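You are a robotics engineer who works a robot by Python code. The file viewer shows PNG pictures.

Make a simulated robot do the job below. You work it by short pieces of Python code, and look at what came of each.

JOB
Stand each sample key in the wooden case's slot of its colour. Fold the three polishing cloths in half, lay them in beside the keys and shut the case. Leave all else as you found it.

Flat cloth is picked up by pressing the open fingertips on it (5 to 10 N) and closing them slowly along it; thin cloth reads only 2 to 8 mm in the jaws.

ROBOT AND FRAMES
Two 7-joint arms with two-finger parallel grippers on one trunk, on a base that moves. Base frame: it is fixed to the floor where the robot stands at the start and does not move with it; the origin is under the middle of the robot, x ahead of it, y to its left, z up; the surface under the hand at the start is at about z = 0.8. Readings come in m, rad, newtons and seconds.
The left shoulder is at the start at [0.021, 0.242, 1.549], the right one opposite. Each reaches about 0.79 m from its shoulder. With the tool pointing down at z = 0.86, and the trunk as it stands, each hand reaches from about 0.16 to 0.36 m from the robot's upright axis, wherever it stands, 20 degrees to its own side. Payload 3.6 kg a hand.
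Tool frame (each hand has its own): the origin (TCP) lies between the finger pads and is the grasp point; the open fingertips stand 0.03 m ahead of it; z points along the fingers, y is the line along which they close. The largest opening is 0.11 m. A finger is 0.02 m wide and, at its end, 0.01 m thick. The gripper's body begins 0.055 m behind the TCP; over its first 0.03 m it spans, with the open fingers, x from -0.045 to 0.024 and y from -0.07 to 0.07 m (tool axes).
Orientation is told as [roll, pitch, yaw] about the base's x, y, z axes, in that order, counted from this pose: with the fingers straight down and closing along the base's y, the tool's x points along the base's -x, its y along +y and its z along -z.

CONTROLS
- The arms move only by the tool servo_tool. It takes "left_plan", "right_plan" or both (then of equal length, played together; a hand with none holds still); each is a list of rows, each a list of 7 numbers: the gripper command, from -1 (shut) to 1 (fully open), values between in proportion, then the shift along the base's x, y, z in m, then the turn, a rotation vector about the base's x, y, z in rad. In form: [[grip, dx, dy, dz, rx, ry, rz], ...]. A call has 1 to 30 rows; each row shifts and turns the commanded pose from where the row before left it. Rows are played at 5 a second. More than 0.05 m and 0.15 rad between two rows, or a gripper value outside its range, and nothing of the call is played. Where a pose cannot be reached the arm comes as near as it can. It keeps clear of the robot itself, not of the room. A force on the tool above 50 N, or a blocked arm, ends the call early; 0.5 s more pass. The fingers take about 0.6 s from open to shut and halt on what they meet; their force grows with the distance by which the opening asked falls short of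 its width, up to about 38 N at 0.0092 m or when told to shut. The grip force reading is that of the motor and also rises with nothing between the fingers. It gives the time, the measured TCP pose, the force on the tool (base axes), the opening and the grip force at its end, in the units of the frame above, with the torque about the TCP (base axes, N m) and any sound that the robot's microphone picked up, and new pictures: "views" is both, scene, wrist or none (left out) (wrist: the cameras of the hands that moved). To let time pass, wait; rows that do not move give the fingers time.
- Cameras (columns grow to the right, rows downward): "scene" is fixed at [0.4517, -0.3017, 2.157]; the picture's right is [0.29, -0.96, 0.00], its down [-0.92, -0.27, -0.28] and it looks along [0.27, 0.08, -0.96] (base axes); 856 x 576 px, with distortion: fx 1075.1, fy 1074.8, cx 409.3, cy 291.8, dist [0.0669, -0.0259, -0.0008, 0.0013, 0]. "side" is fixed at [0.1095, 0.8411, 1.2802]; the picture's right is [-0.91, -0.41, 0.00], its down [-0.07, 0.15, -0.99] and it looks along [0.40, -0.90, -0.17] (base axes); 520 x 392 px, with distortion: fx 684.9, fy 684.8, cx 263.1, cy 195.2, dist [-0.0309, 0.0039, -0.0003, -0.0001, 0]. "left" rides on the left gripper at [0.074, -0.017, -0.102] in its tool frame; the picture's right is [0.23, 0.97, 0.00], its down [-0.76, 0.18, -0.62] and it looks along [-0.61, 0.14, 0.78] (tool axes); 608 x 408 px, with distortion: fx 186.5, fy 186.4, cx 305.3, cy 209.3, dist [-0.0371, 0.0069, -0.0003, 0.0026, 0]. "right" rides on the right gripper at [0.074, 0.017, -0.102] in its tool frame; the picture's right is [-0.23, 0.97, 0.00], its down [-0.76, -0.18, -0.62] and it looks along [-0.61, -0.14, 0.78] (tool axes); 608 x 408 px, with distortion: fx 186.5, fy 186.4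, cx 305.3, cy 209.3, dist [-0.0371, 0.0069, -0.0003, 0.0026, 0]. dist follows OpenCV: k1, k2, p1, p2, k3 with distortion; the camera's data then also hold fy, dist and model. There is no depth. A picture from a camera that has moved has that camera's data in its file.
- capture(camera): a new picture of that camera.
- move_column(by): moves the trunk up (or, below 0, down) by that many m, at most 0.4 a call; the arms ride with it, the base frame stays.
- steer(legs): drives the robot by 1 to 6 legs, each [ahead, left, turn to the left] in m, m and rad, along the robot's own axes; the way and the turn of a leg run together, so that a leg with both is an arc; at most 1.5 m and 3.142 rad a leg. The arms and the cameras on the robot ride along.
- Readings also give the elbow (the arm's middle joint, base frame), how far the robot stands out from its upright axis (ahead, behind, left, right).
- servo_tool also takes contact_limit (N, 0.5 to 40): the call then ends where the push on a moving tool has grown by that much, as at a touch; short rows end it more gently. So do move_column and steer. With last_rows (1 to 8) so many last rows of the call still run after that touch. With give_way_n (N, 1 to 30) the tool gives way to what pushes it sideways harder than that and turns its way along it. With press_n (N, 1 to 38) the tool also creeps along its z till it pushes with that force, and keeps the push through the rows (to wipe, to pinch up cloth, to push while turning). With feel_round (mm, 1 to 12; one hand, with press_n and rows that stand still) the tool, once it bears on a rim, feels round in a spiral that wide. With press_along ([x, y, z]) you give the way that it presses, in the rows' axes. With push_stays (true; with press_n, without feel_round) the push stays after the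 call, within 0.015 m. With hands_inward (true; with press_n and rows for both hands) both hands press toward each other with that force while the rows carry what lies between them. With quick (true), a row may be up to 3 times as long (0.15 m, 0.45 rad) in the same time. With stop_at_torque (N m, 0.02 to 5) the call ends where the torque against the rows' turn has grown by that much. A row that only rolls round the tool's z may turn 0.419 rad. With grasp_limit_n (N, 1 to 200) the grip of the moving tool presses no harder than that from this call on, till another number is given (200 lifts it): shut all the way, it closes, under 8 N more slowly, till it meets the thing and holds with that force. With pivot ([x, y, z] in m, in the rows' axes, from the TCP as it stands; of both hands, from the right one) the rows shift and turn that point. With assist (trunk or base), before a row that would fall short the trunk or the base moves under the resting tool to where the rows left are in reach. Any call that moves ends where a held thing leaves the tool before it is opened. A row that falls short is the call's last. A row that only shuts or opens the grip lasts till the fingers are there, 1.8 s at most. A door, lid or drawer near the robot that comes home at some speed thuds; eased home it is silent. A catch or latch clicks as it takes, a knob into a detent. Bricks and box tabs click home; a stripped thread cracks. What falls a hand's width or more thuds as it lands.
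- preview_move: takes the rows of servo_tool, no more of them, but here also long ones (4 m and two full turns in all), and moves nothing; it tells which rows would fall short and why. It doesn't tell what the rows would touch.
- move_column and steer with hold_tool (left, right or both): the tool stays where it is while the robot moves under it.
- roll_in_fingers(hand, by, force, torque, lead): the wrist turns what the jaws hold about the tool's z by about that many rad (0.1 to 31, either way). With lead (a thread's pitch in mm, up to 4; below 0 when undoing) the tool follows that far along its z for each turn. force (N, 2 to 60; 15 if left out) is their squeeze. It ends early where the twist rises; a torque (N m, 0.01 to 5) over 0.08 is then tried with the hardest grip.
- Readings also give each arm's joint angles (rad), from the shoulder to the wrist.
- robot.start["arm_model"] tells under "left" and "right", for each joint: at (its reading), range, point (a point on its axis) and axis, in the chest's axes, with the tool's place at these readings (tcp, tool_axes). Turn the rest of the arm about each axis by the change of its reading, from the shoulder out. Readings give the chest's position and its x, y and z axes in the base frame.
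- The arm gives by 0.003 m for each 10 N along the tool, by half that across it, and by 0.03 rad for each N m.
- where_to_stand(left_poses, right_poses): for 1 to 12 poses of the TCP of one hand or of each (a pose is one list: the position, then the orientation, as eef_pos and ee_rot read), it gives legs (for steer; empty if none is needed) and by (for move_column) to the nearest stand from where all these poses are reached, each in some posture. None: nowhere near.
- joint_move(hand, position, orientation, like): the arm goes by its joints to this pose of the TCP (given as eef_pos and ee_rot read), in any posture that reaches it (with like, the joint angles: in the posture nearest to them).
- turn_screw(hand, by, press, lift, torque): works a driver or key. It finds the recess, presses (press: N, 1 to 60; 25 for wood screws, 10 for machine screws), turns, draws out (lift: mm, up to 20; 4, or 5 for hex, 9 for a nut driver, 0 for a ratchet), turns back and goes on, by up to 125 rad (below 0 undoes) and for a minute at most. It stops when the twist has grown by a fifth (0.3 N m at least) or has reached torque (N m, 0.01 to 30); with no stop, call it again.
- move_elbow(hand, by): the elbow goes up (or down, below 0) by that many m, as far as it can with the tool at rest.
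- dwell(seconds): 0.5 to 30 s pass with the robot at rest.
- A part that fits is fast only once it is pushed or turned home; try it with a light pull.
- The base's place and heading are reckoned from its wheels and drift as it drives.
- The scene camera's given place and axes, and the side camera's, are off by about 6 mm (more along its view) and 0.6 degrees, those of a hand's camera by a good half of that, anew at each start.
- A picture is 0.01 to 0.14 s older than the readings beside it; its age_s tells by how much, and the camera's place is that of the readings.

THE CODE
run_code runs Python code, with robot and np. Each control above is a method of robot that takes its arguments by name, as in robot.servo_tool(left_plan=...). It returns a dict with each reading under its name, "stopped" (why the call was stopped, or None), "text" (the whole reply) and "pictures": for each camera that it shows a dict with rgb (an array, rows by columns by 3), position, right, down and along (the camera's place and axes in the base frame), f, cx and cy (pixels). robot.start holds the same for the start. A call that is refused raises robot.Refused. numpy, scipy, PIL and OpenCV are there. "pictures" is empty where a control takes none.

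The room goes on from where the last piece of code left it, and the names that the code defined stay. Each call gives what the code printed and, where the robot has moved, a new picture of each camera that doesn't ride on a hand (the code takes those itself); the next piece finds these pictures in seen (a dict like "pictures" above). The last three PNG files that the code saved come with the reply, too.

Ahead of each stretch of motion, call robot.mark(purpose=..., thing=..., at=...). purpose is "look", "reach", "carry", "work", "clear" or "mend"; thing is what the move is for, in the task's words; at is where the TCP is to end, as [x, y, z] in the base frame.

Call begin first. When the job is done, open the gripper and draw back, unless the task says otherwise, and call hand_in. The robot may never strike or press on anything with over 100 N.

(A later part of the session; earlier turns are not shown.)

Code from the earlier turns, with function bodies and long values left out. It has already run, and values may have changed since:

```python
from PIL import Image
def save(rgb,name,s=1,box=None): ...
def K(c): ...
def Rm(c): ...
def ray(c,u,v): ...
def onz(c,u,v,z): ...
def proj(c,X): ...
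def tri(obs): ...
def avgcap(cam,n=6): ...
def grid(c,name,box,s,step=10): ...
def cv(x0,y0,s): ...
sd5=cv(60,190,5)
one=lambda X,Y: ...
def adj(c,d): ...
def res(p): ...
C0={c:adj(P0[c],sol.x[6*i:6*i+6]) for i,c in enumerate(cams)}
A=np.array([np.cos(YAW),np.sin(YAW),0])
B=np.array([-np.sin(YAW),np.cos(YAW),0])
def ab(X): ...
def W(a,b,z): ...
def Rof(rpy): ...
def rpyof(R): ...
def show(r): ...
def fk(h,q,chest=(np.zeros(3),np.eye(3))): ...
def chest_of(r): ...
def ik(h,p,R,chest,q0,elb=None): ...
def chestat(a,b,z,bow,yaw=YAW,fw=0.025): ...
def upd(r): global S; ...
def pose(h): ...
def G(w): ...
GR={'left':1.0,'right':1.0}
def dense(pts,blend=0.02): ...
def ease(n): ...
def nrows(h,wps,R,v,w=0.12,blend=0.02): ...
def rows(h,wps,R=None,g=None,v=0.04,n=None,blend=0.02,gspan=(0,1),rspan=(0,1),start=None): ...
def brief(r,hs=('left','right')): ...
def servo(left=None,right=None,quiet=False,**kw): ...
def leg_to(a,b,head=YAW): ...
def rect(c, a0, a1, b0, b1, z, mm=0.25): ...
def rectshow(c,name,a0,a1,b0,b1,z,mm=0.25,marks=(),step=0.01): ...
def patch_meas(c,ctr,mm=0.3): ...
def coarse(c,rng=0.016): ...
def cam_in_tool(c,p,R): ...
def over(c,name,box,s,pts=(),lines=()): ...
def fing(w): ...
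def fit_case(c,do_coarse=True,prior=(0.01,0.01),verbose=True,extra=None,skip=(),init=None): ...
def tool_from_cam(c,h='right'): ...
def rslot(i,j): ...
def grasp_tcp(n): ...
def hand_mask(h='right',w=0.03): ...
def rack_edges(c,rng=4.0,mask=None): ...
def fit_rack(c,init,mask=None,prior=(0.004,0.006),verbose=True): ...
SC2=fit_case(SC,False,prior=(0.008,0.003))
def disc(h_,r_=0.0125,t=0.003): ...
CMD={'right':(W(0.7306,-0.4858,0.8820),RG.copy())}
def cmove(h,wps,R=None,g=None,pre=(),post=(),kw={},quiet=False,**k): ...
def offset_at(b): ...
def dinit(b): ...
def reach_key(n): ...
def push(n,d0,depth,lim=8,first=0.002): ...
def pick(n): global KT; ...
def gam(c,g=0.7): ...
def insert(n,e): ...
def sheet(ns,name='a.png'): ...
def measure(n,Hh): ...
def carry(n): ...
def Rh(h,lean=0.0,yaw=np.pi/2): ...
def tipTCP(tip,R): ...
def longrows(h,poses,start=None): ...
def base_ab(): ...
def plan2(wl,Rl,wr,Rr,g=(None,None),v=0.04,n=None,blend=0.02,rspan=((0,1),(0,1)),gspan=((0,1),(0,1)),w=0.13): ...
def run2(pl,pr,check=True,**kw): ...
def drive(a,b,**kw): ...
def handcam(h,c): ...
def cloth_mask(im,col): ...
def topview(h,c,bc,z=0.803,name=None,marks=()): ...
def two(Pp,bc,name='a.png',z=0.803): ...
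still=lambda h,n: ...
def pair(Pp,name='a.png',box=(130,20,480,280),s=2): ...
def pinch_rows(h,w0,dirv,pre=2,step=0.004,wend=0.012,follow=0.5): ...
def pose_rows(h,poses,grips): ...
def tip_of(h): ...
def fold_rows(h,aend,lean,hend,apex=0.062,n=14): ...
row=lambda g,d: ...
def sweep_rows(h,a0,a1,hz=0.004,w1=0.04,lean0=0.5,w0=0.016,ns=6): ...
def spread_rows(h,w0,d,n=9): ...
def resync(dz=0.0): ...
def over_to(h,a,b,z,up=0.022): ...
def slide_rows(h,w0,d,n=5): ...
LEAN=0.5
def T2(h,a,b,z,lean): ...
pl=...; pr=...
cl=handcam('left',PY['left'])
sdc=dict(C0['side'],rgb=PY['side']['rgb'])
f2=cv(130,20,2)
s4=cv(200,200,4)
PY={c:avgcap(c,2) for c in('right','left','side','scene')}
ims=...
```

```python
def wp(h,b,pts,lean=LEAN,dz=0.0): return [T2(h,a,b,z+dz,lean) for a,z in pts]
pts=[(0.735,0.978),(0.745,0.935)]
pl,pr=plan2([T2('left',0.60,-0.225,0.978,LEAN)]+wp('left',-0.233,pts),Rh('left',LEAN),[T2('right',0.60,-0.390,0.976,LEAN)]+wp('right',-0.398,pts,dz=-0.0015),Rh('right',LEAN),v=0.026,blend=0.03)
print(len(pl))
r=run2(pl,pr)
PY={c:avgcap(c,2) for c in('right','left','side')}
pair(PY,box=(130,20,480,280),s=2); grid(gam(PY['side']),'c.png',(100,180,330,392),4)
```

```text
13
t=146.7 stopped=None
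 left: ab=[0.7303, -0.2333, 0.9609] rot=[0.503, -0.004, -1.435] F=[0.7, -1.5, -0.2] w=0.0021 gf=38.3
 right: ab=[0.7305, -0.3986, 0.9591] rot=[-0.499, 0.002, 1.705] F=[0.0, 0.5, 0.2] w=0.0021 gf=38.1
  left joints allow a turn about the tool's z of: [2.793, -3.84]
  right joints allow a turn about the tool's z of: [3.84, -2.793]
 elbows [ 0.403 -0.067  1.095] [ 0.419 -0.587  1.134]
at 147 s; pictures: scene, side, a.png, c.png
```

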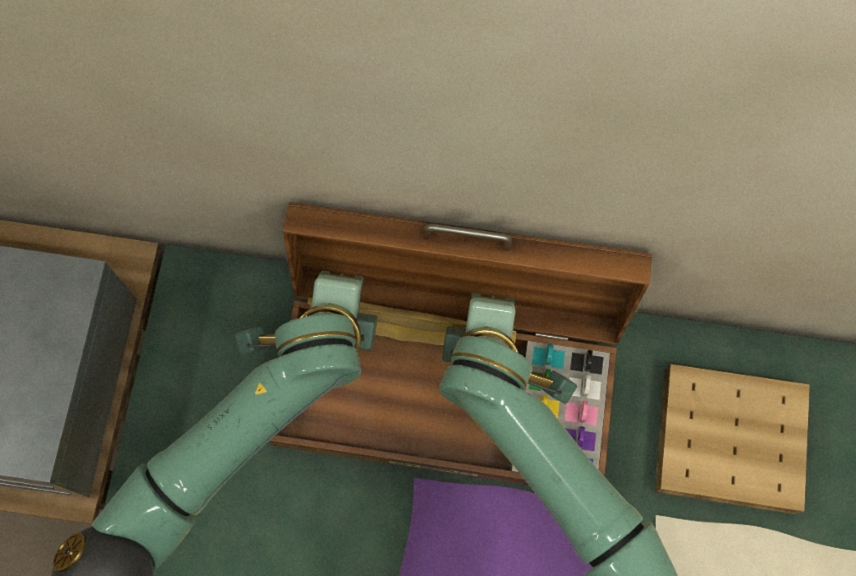

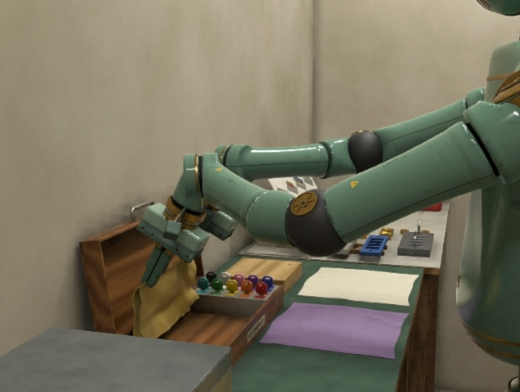

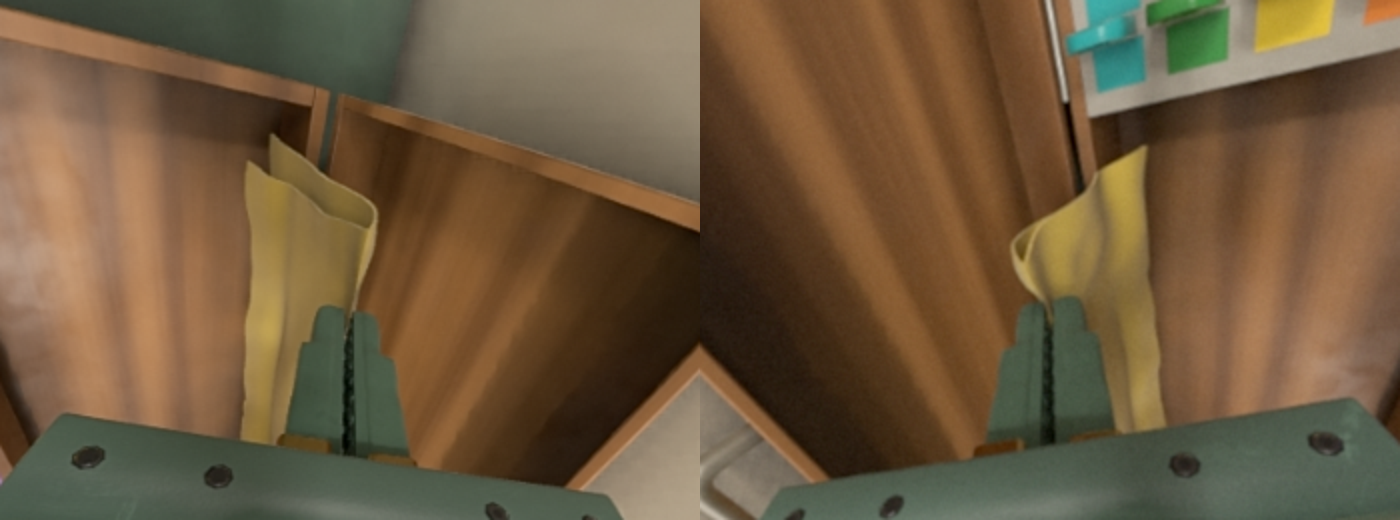

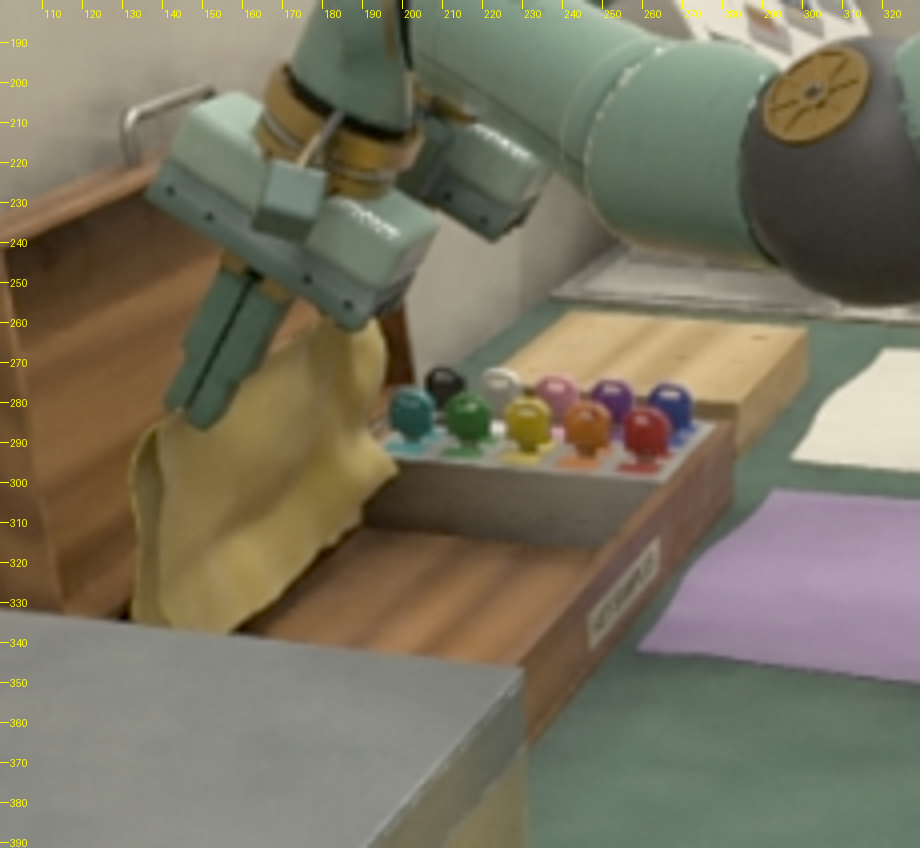

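```python
def lay_poses(h,b,floor,a0=0.614,a1=0.736,L=0.116,hend=0.016,lean1=0.45,n=11,pw=1.45,lean0=LEAN):
    ps=[]
    for u in ease(n)[1:]:
        R=Rh(h,lean0+(lean1-lean0)*u)
        ps.append((tipTCP(W(a0+(a1-a0)*u,b,floor+(L-0.007)-(L-0.007-hend)*u**pw),R),R))
    return ps
FL={'left':0.8075,'right':0.806}
BB={'left':-0.233,'right':-0.398}
def to_start(h): return [T2(h,0.622,BB[h],FL[h]+0.129,LEAN),T2(h,0.614,BB[h],FL[h]+0.109,LEAN)]
pl,pr=plan2(to_start('left'),Rh('left',LEAN),to_start('right'),Rh('right',LEAN),v=0.022,blend=0.012)
out={}
for h,p_ in(('left',pl),('right',pr)):
    sv=CMD[h]; CMD[h]=(to_start(h)[-1],Rh(h,LEAN))
    ps=lay_poses(h,BB[h],FL[h]); out[h]=p_+pose_rows(h,ps,[-1]*len(ps)); CMD[h]=sv
print(len(out['left']),robot.preview_move(left_plan=out['left'],right_plan=out['right'])['text'])
robot.mark(purpose="carry",thing="yellow polishing cloth",at=list(map(float,ps[-1][0])))
r=run2(out['left'],out['right'])
PY={c:avgcap(c,2) for c in('right','left','side')}
pair(PY,box=(130,20,480,280),s=2); grid(gam(PY['side']),'c.png',(100,180,330,392),4)
```

```text
20 every row is in reach
t=151.8 stopped=None
 left: ab=[0.7228, -0.2335, 0.8506] rot=[0.454, 0.002, -1.437] F=[0.5, -1.9, -0.2] w=0.0021 gf=37.6
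 right: ab=[0.7225, -0.3986, 0.8489] rot=[-0.452, -0.002, 1.705] F=[-0.2, 1.0, 0.6] w=0.0021 gf=37.5
  left joints allow a turn about the tool's z of: [2.618, -4.014]
  right joints allow a turn about the tool's z of: [3.665, -2.618]
 elbows [ 0.391 -0.094  1.076] [ 0.404 -0.55   1.097]
at 152 s; pictures: scene, side, a.png, c.png
```

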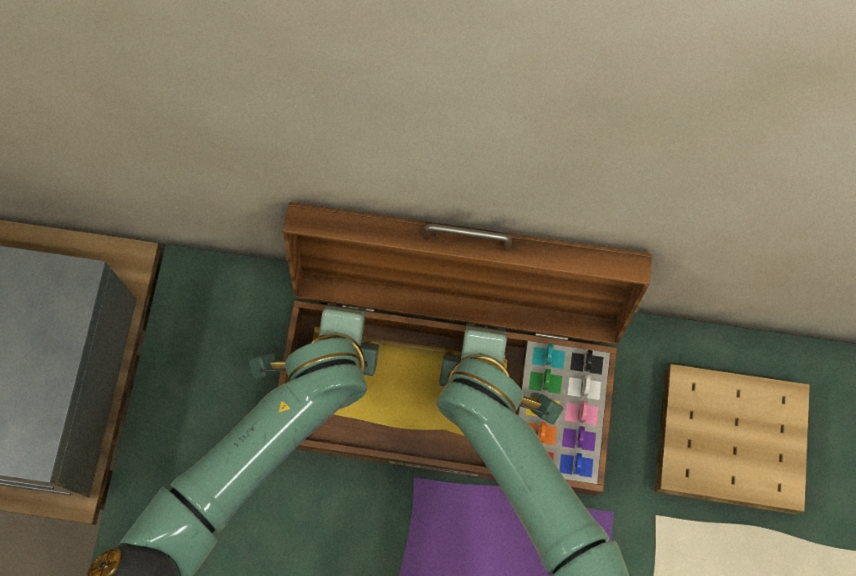

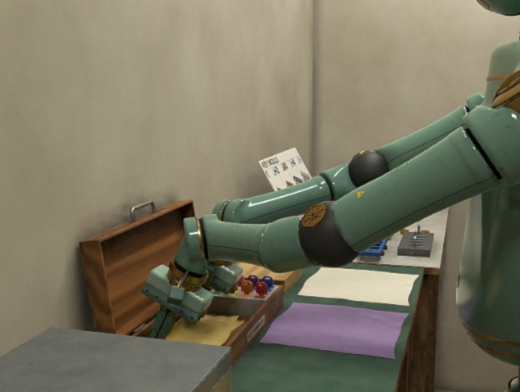

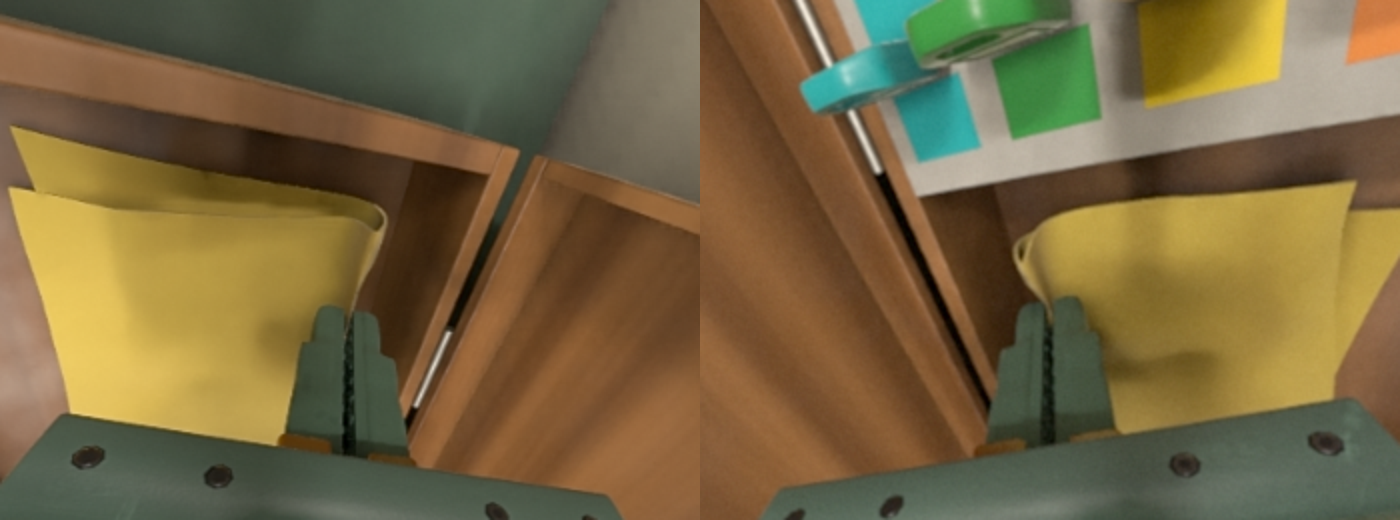

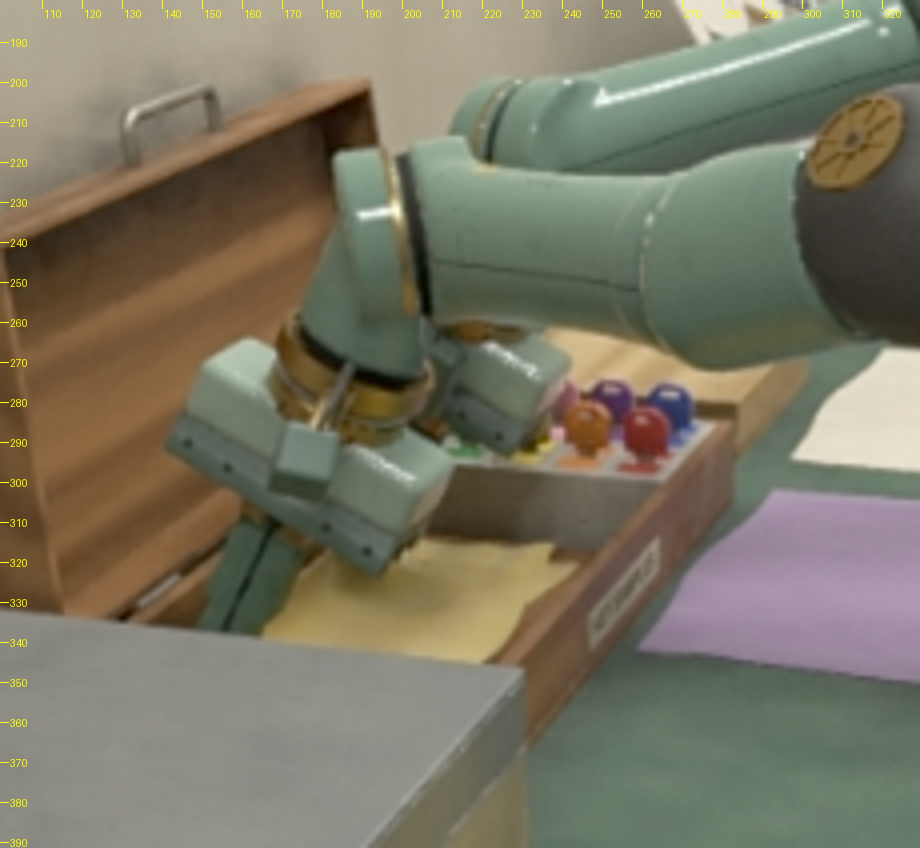

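```python
WO=0.034
def release_and_go(tl,tr,vl,vr,g=None):
    g=G(WO) if g is None else g
    GR['left']=GR['right']=G(0.015)
    ul=CMD['left'][0]+W(-0.004,0,0.075);ur=CMD['right'][0]+W(-0.004,0,0.075)
    pl,pr=plan2([ul,vl,tl],Rh('left'),[ur,vr,tr],Rh('right'),g=(g,g),v=0.034,blend=0.025,rspan=((0.2,0.95),(0.2,0.95)),gspan=((0.2,0.6),(0.2,0.6)))
    pre=[[G(0.015),0,0,0,0,0,0]]*2
    return pre+pl,pre+pr
tl=W(0.449,-0.385,0.868);tr=W(0.449,-0.553,0.867)
pl,pr=release_and_go(tl,tr,W(0.56,-0.305,0.925),W(0.56,-0.472,0.924))
print(len(pl))
robot.mark(purpose="reach",thing="purple polishing cloth",at=list(map(float,W(0.449,-0.553,0.83))))
r=run2(pl,pr)
PY={c:avgcap(c,2) for c in('right','left','side','scene')}
two(PY,-0.47,'b.png',z=0.801)
rectshow(dict(SC2,rgb=gam(PY['scene'])['rgb']),'a.png',0.56,0.80,-0.60,-0.14,0.808,0.4,step=0.02)
```

```text
16
t=155.7 stopped=None
 left: ab=[0.4488, -0.3859, 0.8681] rot=[-0.002, 0.0, -1.437] F=[0.1, 0.1, 0.1] w=0.0329 gf=0.1
 right: ab=[0.4485, -0.5534, 0.8667] rot=[0.003, 0.0, 1.709] F=[-0.2, 0.0, 0.7] w=0.0333 gf=0.1
  left joints allow a turn about the tool's z of: [3.491, -1.222]
  right joints allow a turn about the tool's z of: [2.967, -2.967]
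 elbows [ 0.312 -0.137  0.998] [ 0.289 -0.79   1.106]
at 156 s; pictures: scene, side, b.png, a.png
```

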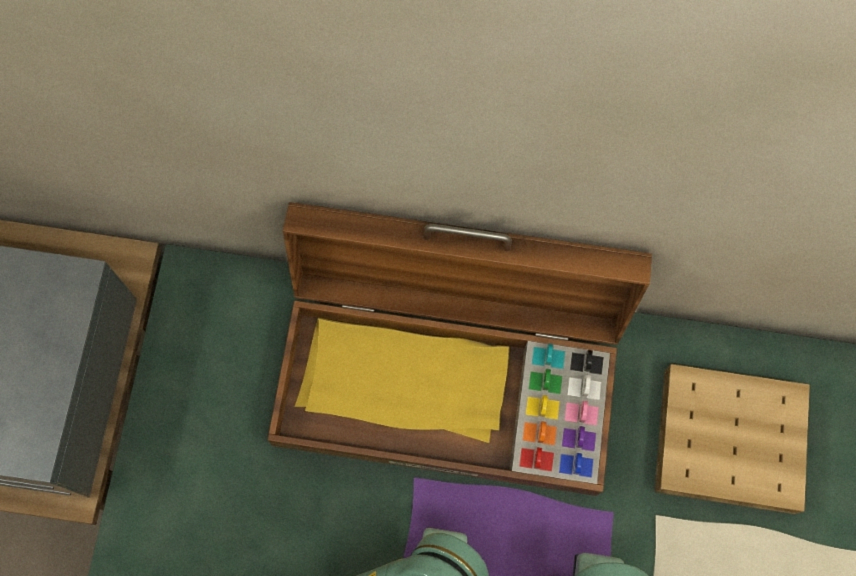

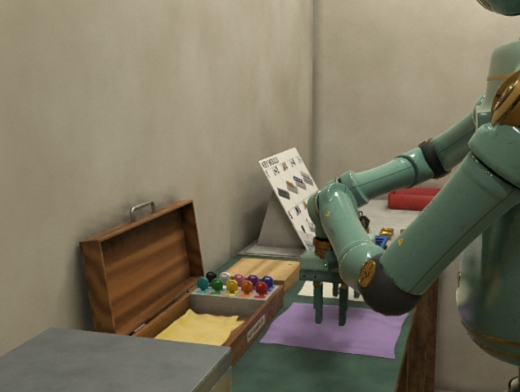

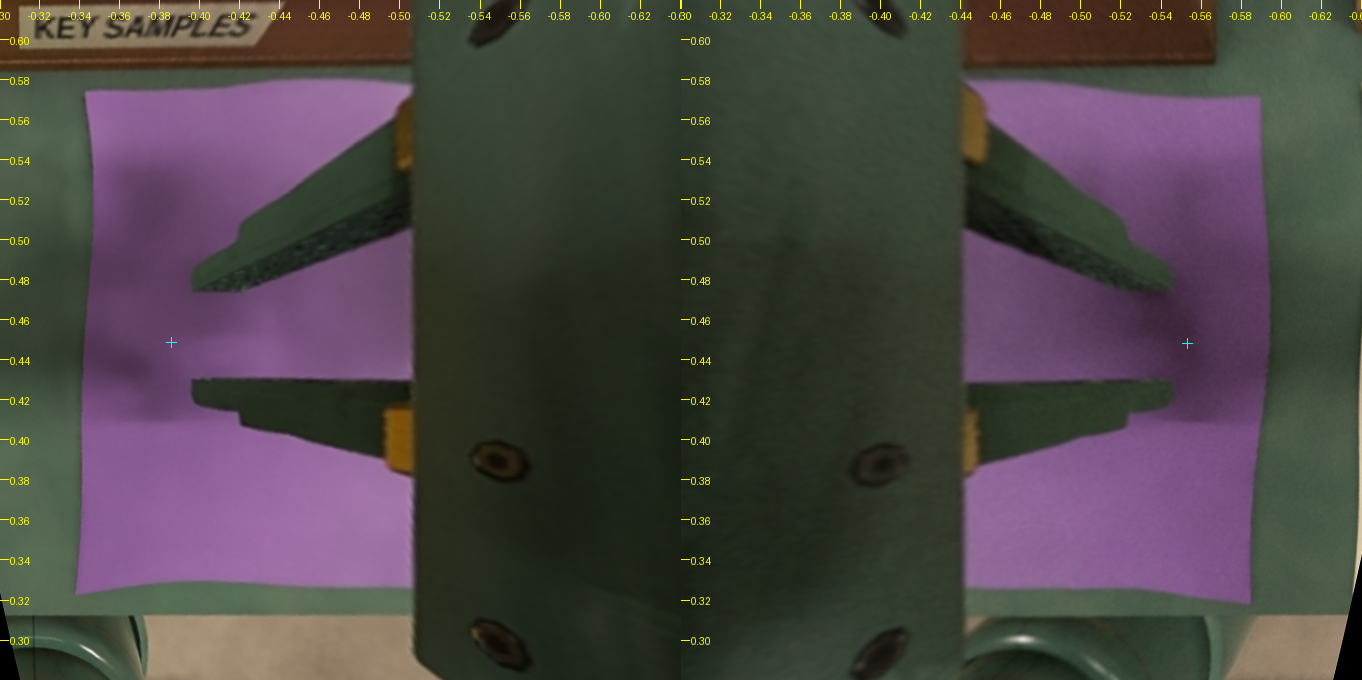

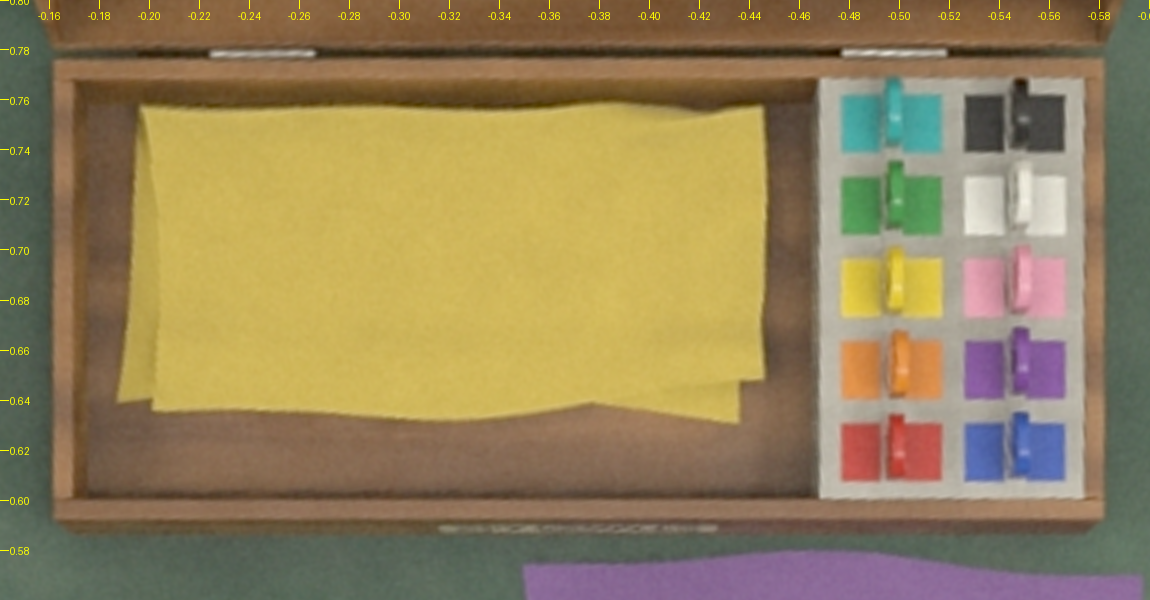

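```python
pl,pr=plan2([W(0.450,-0.384,0.8335)],Rh('left'),[W(0.4475,-0.553,0.832)],Rh('right'),n=3)
r=run2(pl,pr,check=False)
robot.mark(purpose="work",thing="purple polishing cloth",at=list(map(float,W(0.4475,-0.553,0.83))))
r=run2(pinch_rows('left',0.034,-A,pre=5,follow=0,wend=0.014),pinch_rows('right',0.034,-A,pre=5,follow=0,wend=0.014),check=False,press_n=7)
PY={c:avgcap(c,2) for c in('right','left')}
pair(PY,box=(170,70,440,250),s=2.6); two(PY,-0.47,'b.png',z=0.801)
```

```text
t=156.8 stopped=None
 left: ab=[0.4507, -0.3845, 0.8337] rot=[-0.002, -0.002, -1.438] F=[-0.1, 0.1, 0.0] w=0.0329 gf=0.0
 right: ab=[0.4471, -0.5532, 0.8321] rot=[0.005, 0.002, 1.709] F=[0.0, 0.1, 1.1] w=0.0333 gf=0.0
  left joints allow a turn about the tool's z of: [3.316, -1.047]
  right joints allow a turn about the tool's z of: [2.967, -2.967]
 elbows [ 0.308 -0.135  0.994] [ 0.285 -0.783  1.09 ]
t=160.3 stopped=None
 left: ab=[0.4496, -0.3847, 0.8325] rot=[0.0, -0.004, -1.44] F=[-0.8, 0.8, 8.1] w=0.0021 gf=38.2
 right: ab=[0.4464, -0.5534, 0.8303] rot=[0.0, 0.002, 1.708] F=[-0.2, -0.7, 5.7] w=0.0021 gf=38.2
  left_mean force: [-0.68, -0.05, 6.56]
  right_mean force: [-0.76, -0.59, 6.37]
  left joints allow a turn about the tool's z of: [3.316, -1.047]
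  right joints allow a turn about the tool's z of: [2.967, -2.967]
 elbows [ 0.307 -0.134  0.993] [ 0.284 -0.783  1.089]
at 160 s; pictures: scene, side, a.png, b.png
```

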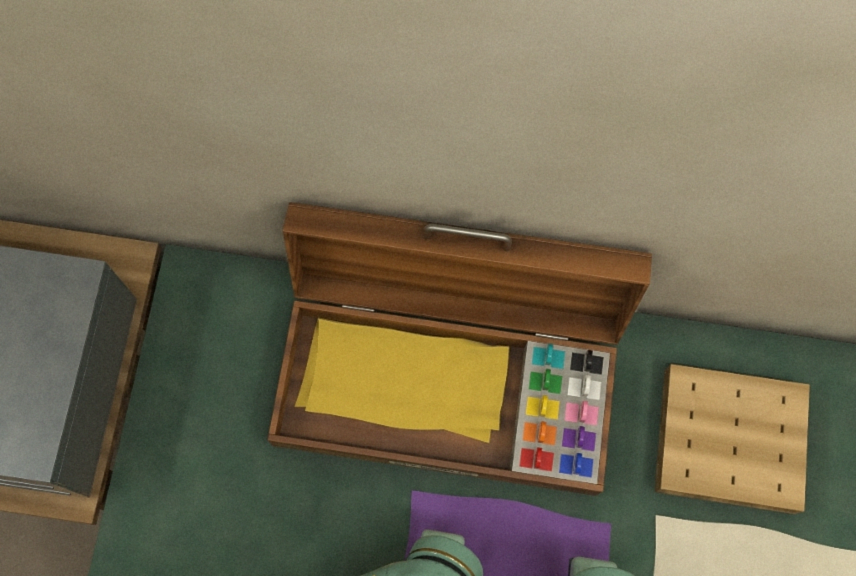

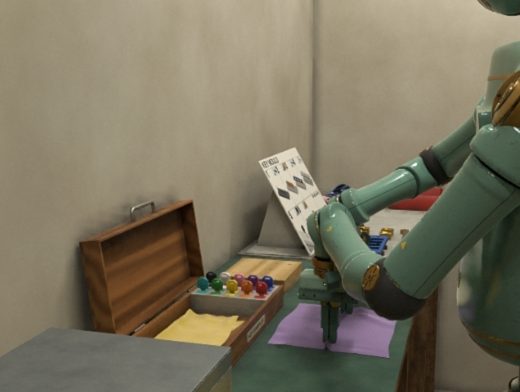

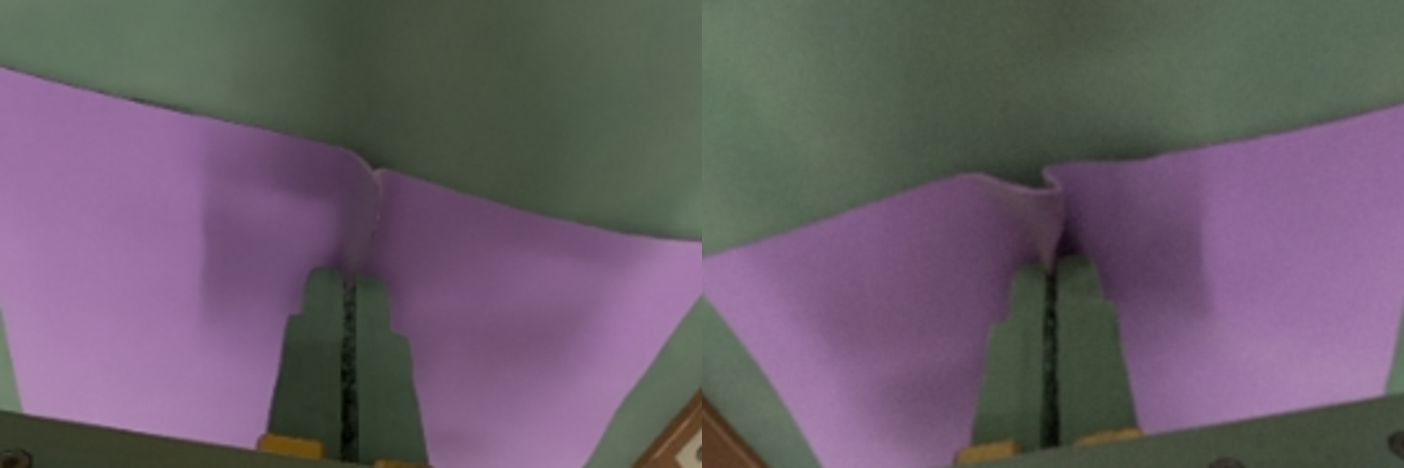

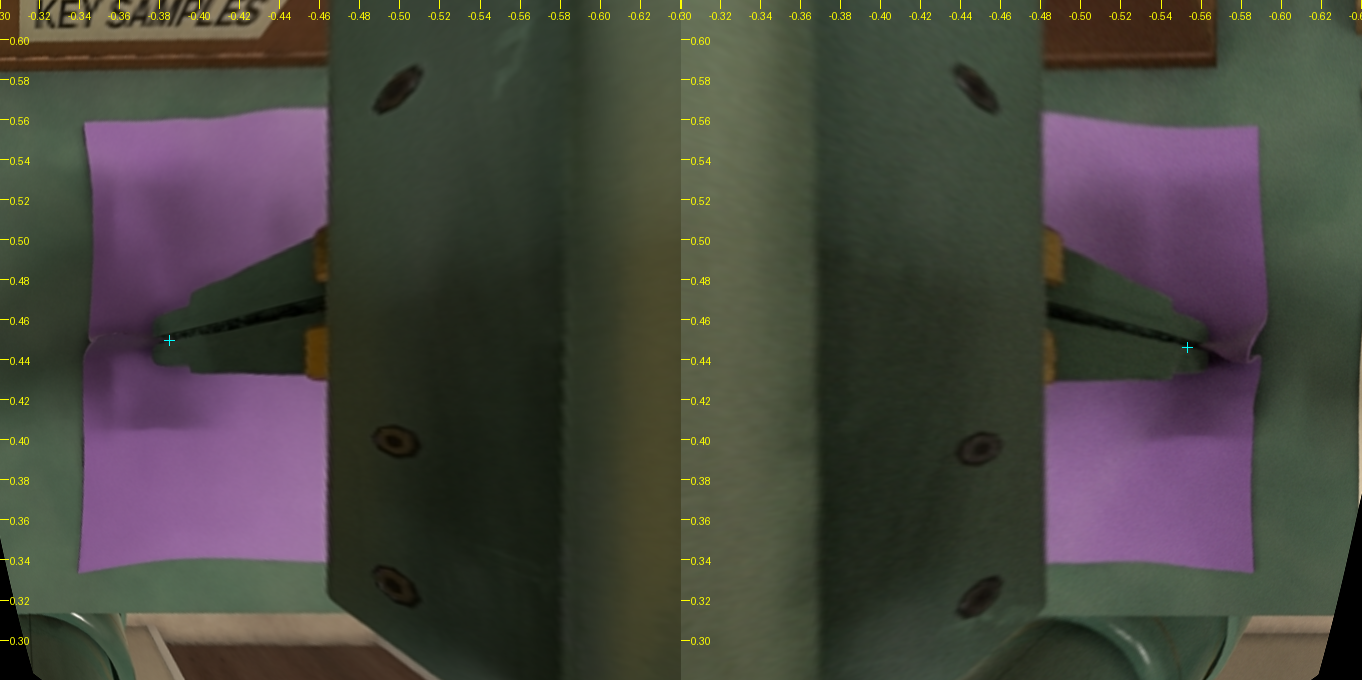

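```python
resync(-0.002)
BB={'left':-0.2295,'right':-0.398}
def carry_wps(h):
    t=ab(tip_of(h)); dz=0 if h=='left' else -0.0015
    return [T2(h,t[0],t[1],0.935+dz,0.1),T2(h,0.53,BB[h],0.968+dz,0.35),T2(h,0.616,BB[h],0.968+dz,LEAN),T2(h,0.616,BB[h],0.934+dz,LEAN)]
pl,pr=plan2(carry_wps('left'),Rh('left',LEAN),carry_wps('right'),Rh('right',LEAN),v=0.024,blend=[0.03,0.03,0.012],rspan=((0.2,0.85),(0.2,0.85)))
print(len(pl))
robot.mark(purpose="carry",thing="purple polishing cloth",at=list(map(float,W(0.715,-0.398,0.852))))
r=run2(pl,pr)
PY={c:avgcap(c,2) for c in('right','left','side')}
pair(PY,box=(130,20,480,280),s=2); grid(gam(PY['side']),'c.png',(140,190,370,392),4)
```

```text
19
t=164.4 stopped=None
 left: ab=[0.6023, -0.2295, 0.9594] rot=[0.503, 0.0, -1.433] F=[0.3, -0.6, -0.2] w=0.0021 gf=38.2
 right: ab=[0.6027, -0.3977, 0.9583] rot=[-0.496, 0.004, 1.704] F=[0.3, 0.0, 0.2] w=0.0021 gf=38.4
  left joints allow a turn about the tool's z of: [3.316, -3.142]
  right joints allow a turn about the tool's z of: [3.491, -3.316]
 elbows [0.363 0.01  1.055] [ 0.393 -0.661  1.112]
at 167 s; pictures: scene, side, a.png, c.png
```

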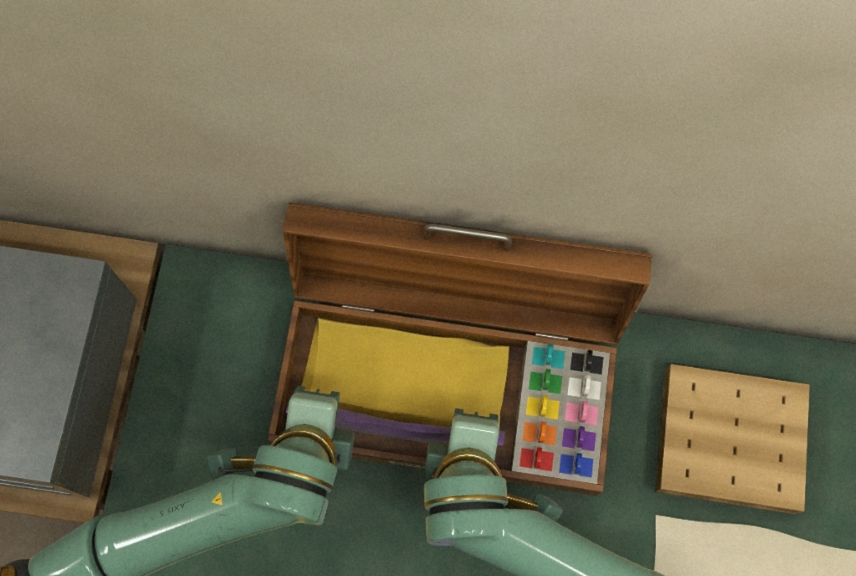

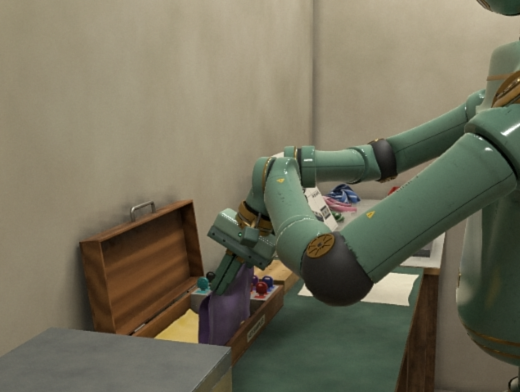

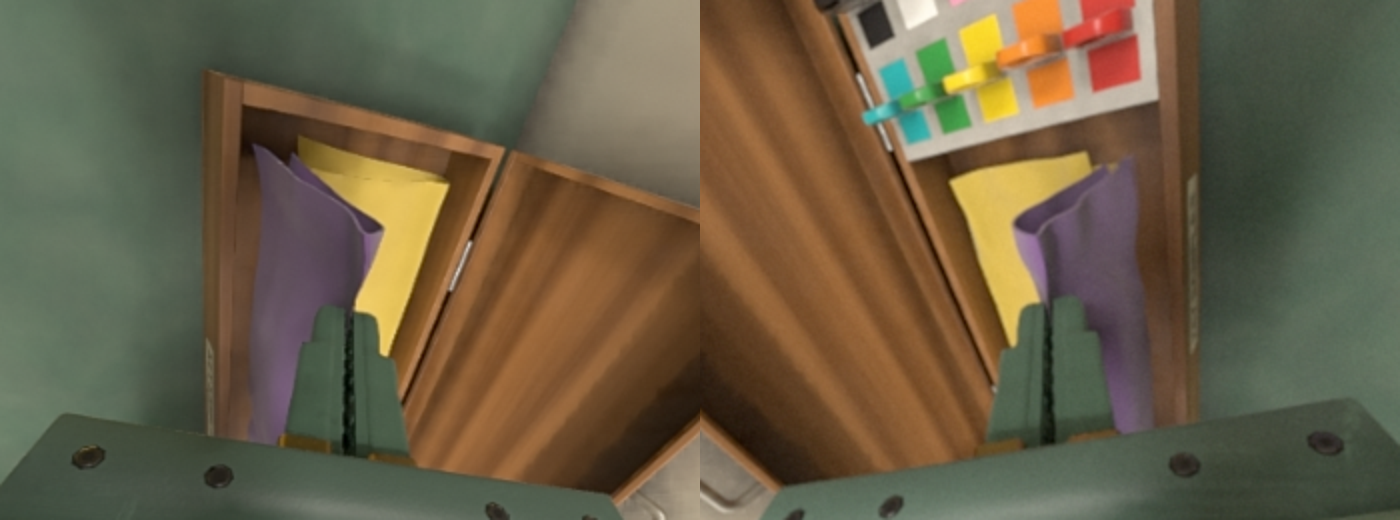

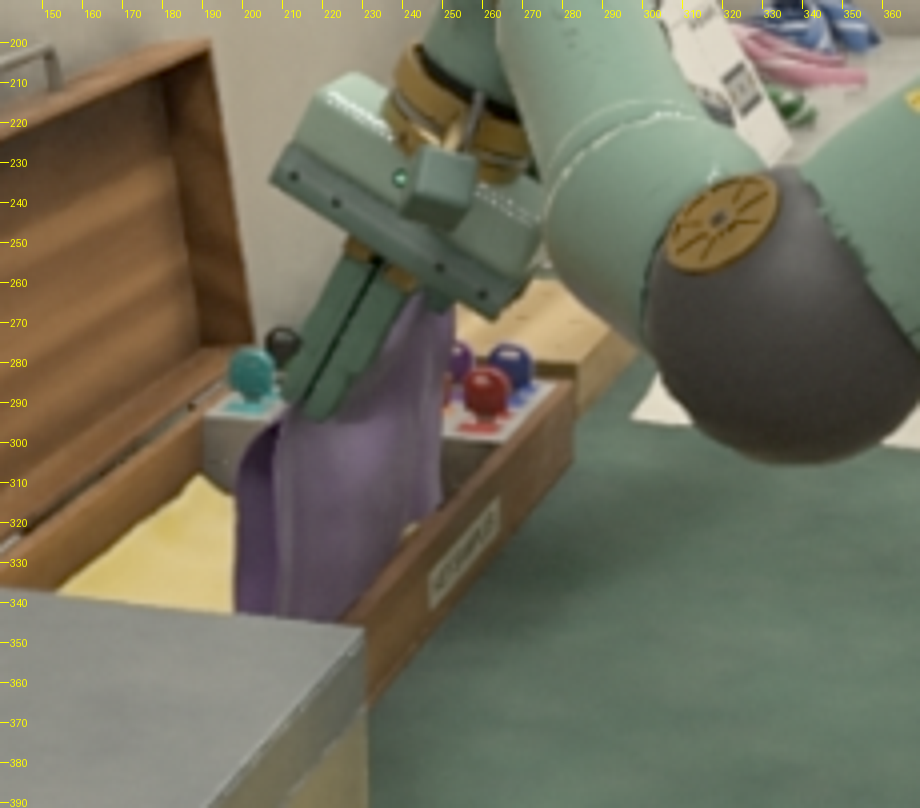

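```python
def lay_plan(L,a0,a1,hend,fl=0.0):
    out={}
    for h in('left','right'):
        t=ab(tip_of(h)); R=Rh(h,LEAN); z0=FL[h]+fl+L-0.007
        ps=[(tipTCP(W(t[0]+(a0-t[0])*u,BB[h],t[2]+(z0-t[2])*v),R),R) for u,v in((0.6,0.35),(1,0.75),(1,1))]
        ps+=lay_poses(h,BB[h],FL[h]+fl,a0=a0,a1=a1,L=L,hend=hend)
        out[h]=pose_rows(h,ps,[-1]*len(ps))
    return out['left'],out['right']
r=run2(*lay_plan(0.111,0.609,0.728,0.018))
PY={c:avgcap(c,2) for c in('right','left','side')}
pair(PY,box=(90,20,520,280),s=1.7)
```

```text
t=169.8 stopped=None
 left: ab=[0.7159, -0.2297, 0.8514] rot=[0.453, 0.0, -1.433] F=[0.3, -0.8, -0.2] w=0.0021 gf=37.8
 right: ab=[0.7153, -0.3988, 0.8506] rot=[-0.452, 0.001, 1.703] F=[-0.3, -0.1, 0.3] w=0.0021 gf=37.6
  left joints allow a turn about the tool's z of: [2.618, -4.014]
  right joints allow a turn about the tool's z of: [4.014, -2.618]
 elbows [ 0.392 -0.076  1.077] [ 0.405 -0.561  1.097]
at 170 s; pictures: scene, side, a.png
```

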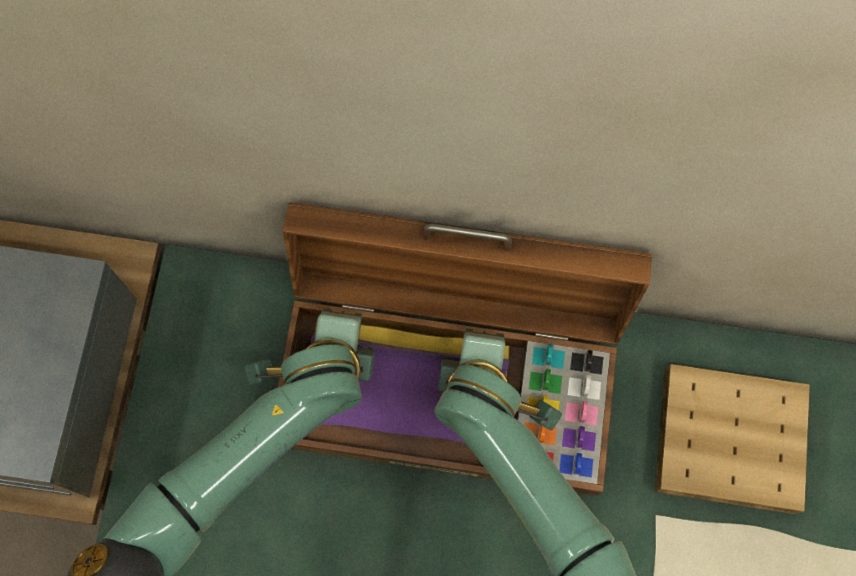

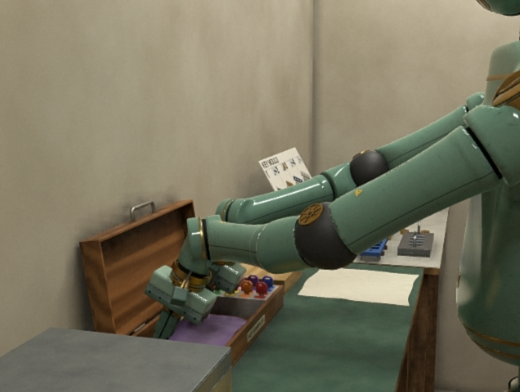

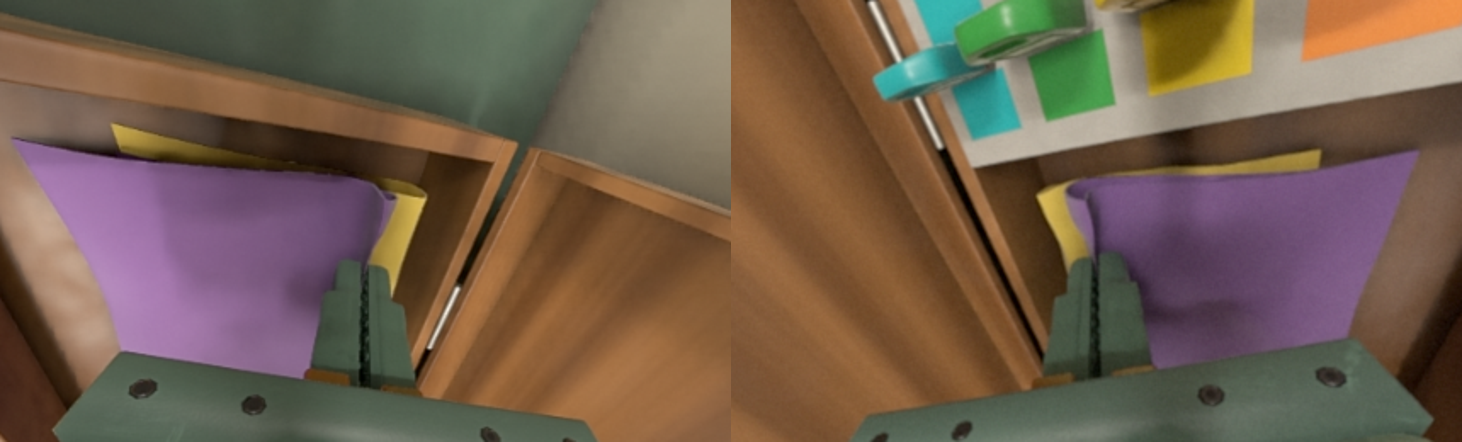

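```python
PY={c:avgcap(c,6) for c in('right','left','side')}
grid(gam(PY['left'],0.8),'a.png',(85,80,350,200),5.5)
grid(gam(PY['right'],0.8),'b.png',(260,85,510,200),5.5)
grid(gam(PY['side'],0.8),'c.png',(150,295,270,355),11)
```

```text
at 170 s; pictures: a.png, b.png, c.png
```

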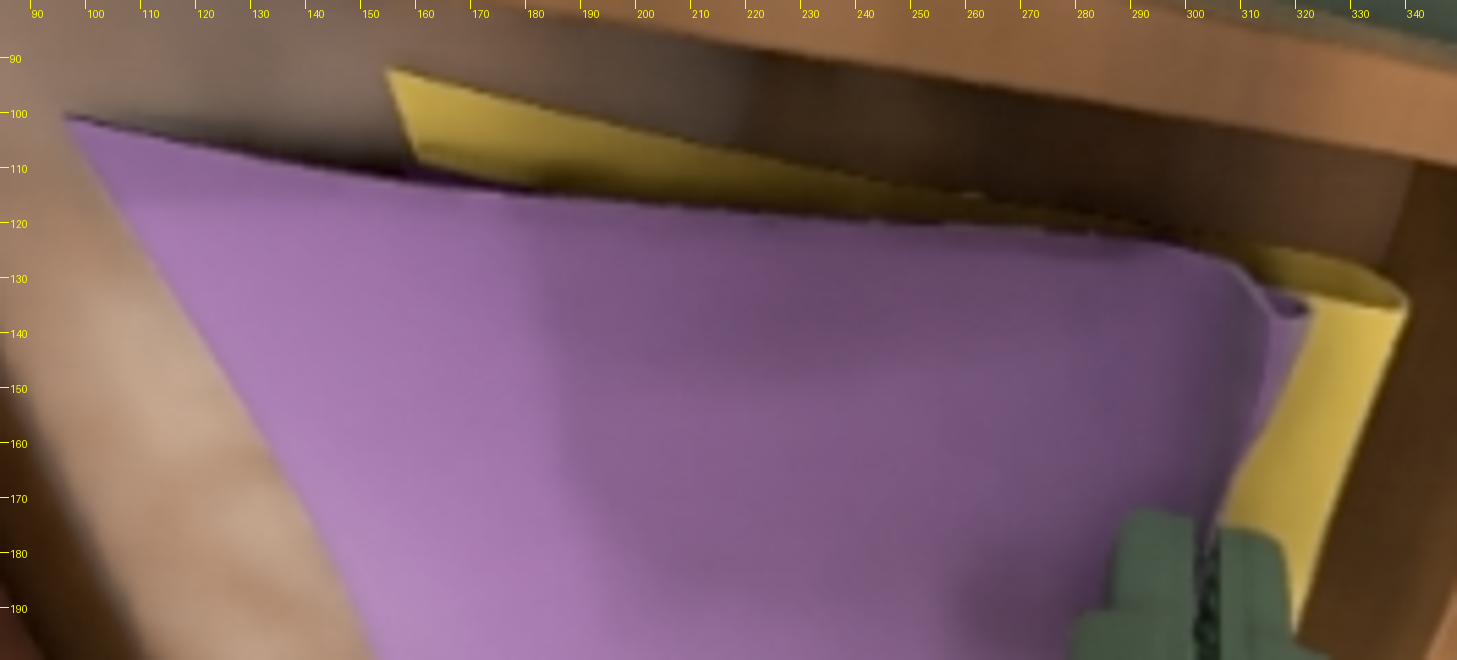

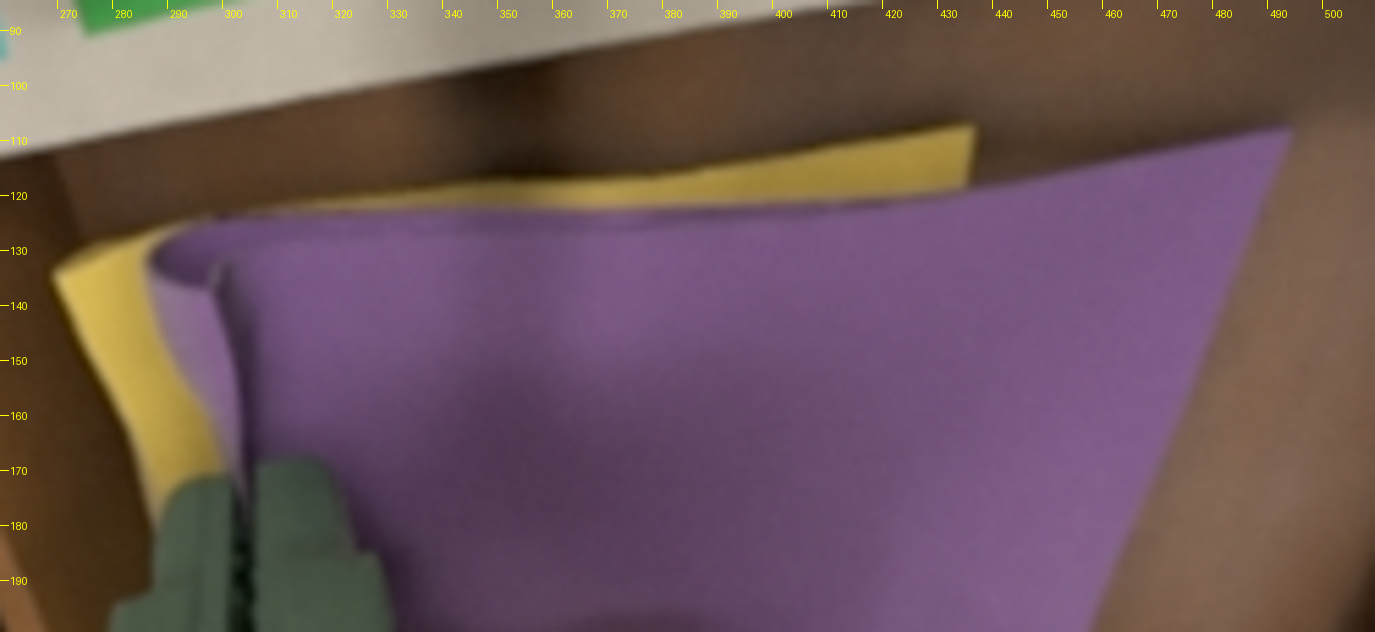

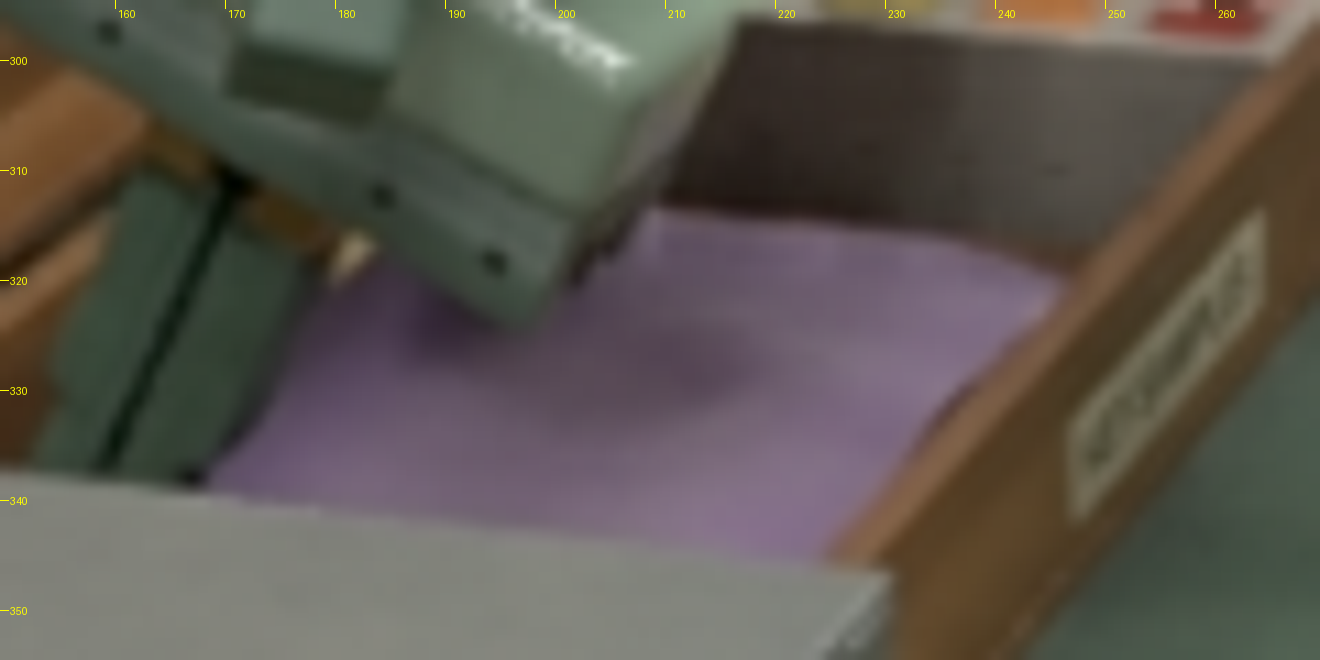

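```python
ims=[np.array(rectshow(gam(handcam('left',PY['left']),0.55),None,0.585,0.775,-0.27,-0.15,0.811,0.2,marks=[ab(tip_of('left'))[:2]],step=0.01)),np.array(rectshow(gam(handcam('right',PY['right']),0.55),None,0.585,0.775,-0.475,-0.355,0.809,0.2,marks=[ab(tip_of('right'))[:2]],step=0.01))]
Image.fromarray(np.hstack(ims)).save('a.png')
```

```text
at 170 s; pictures: a.png
```

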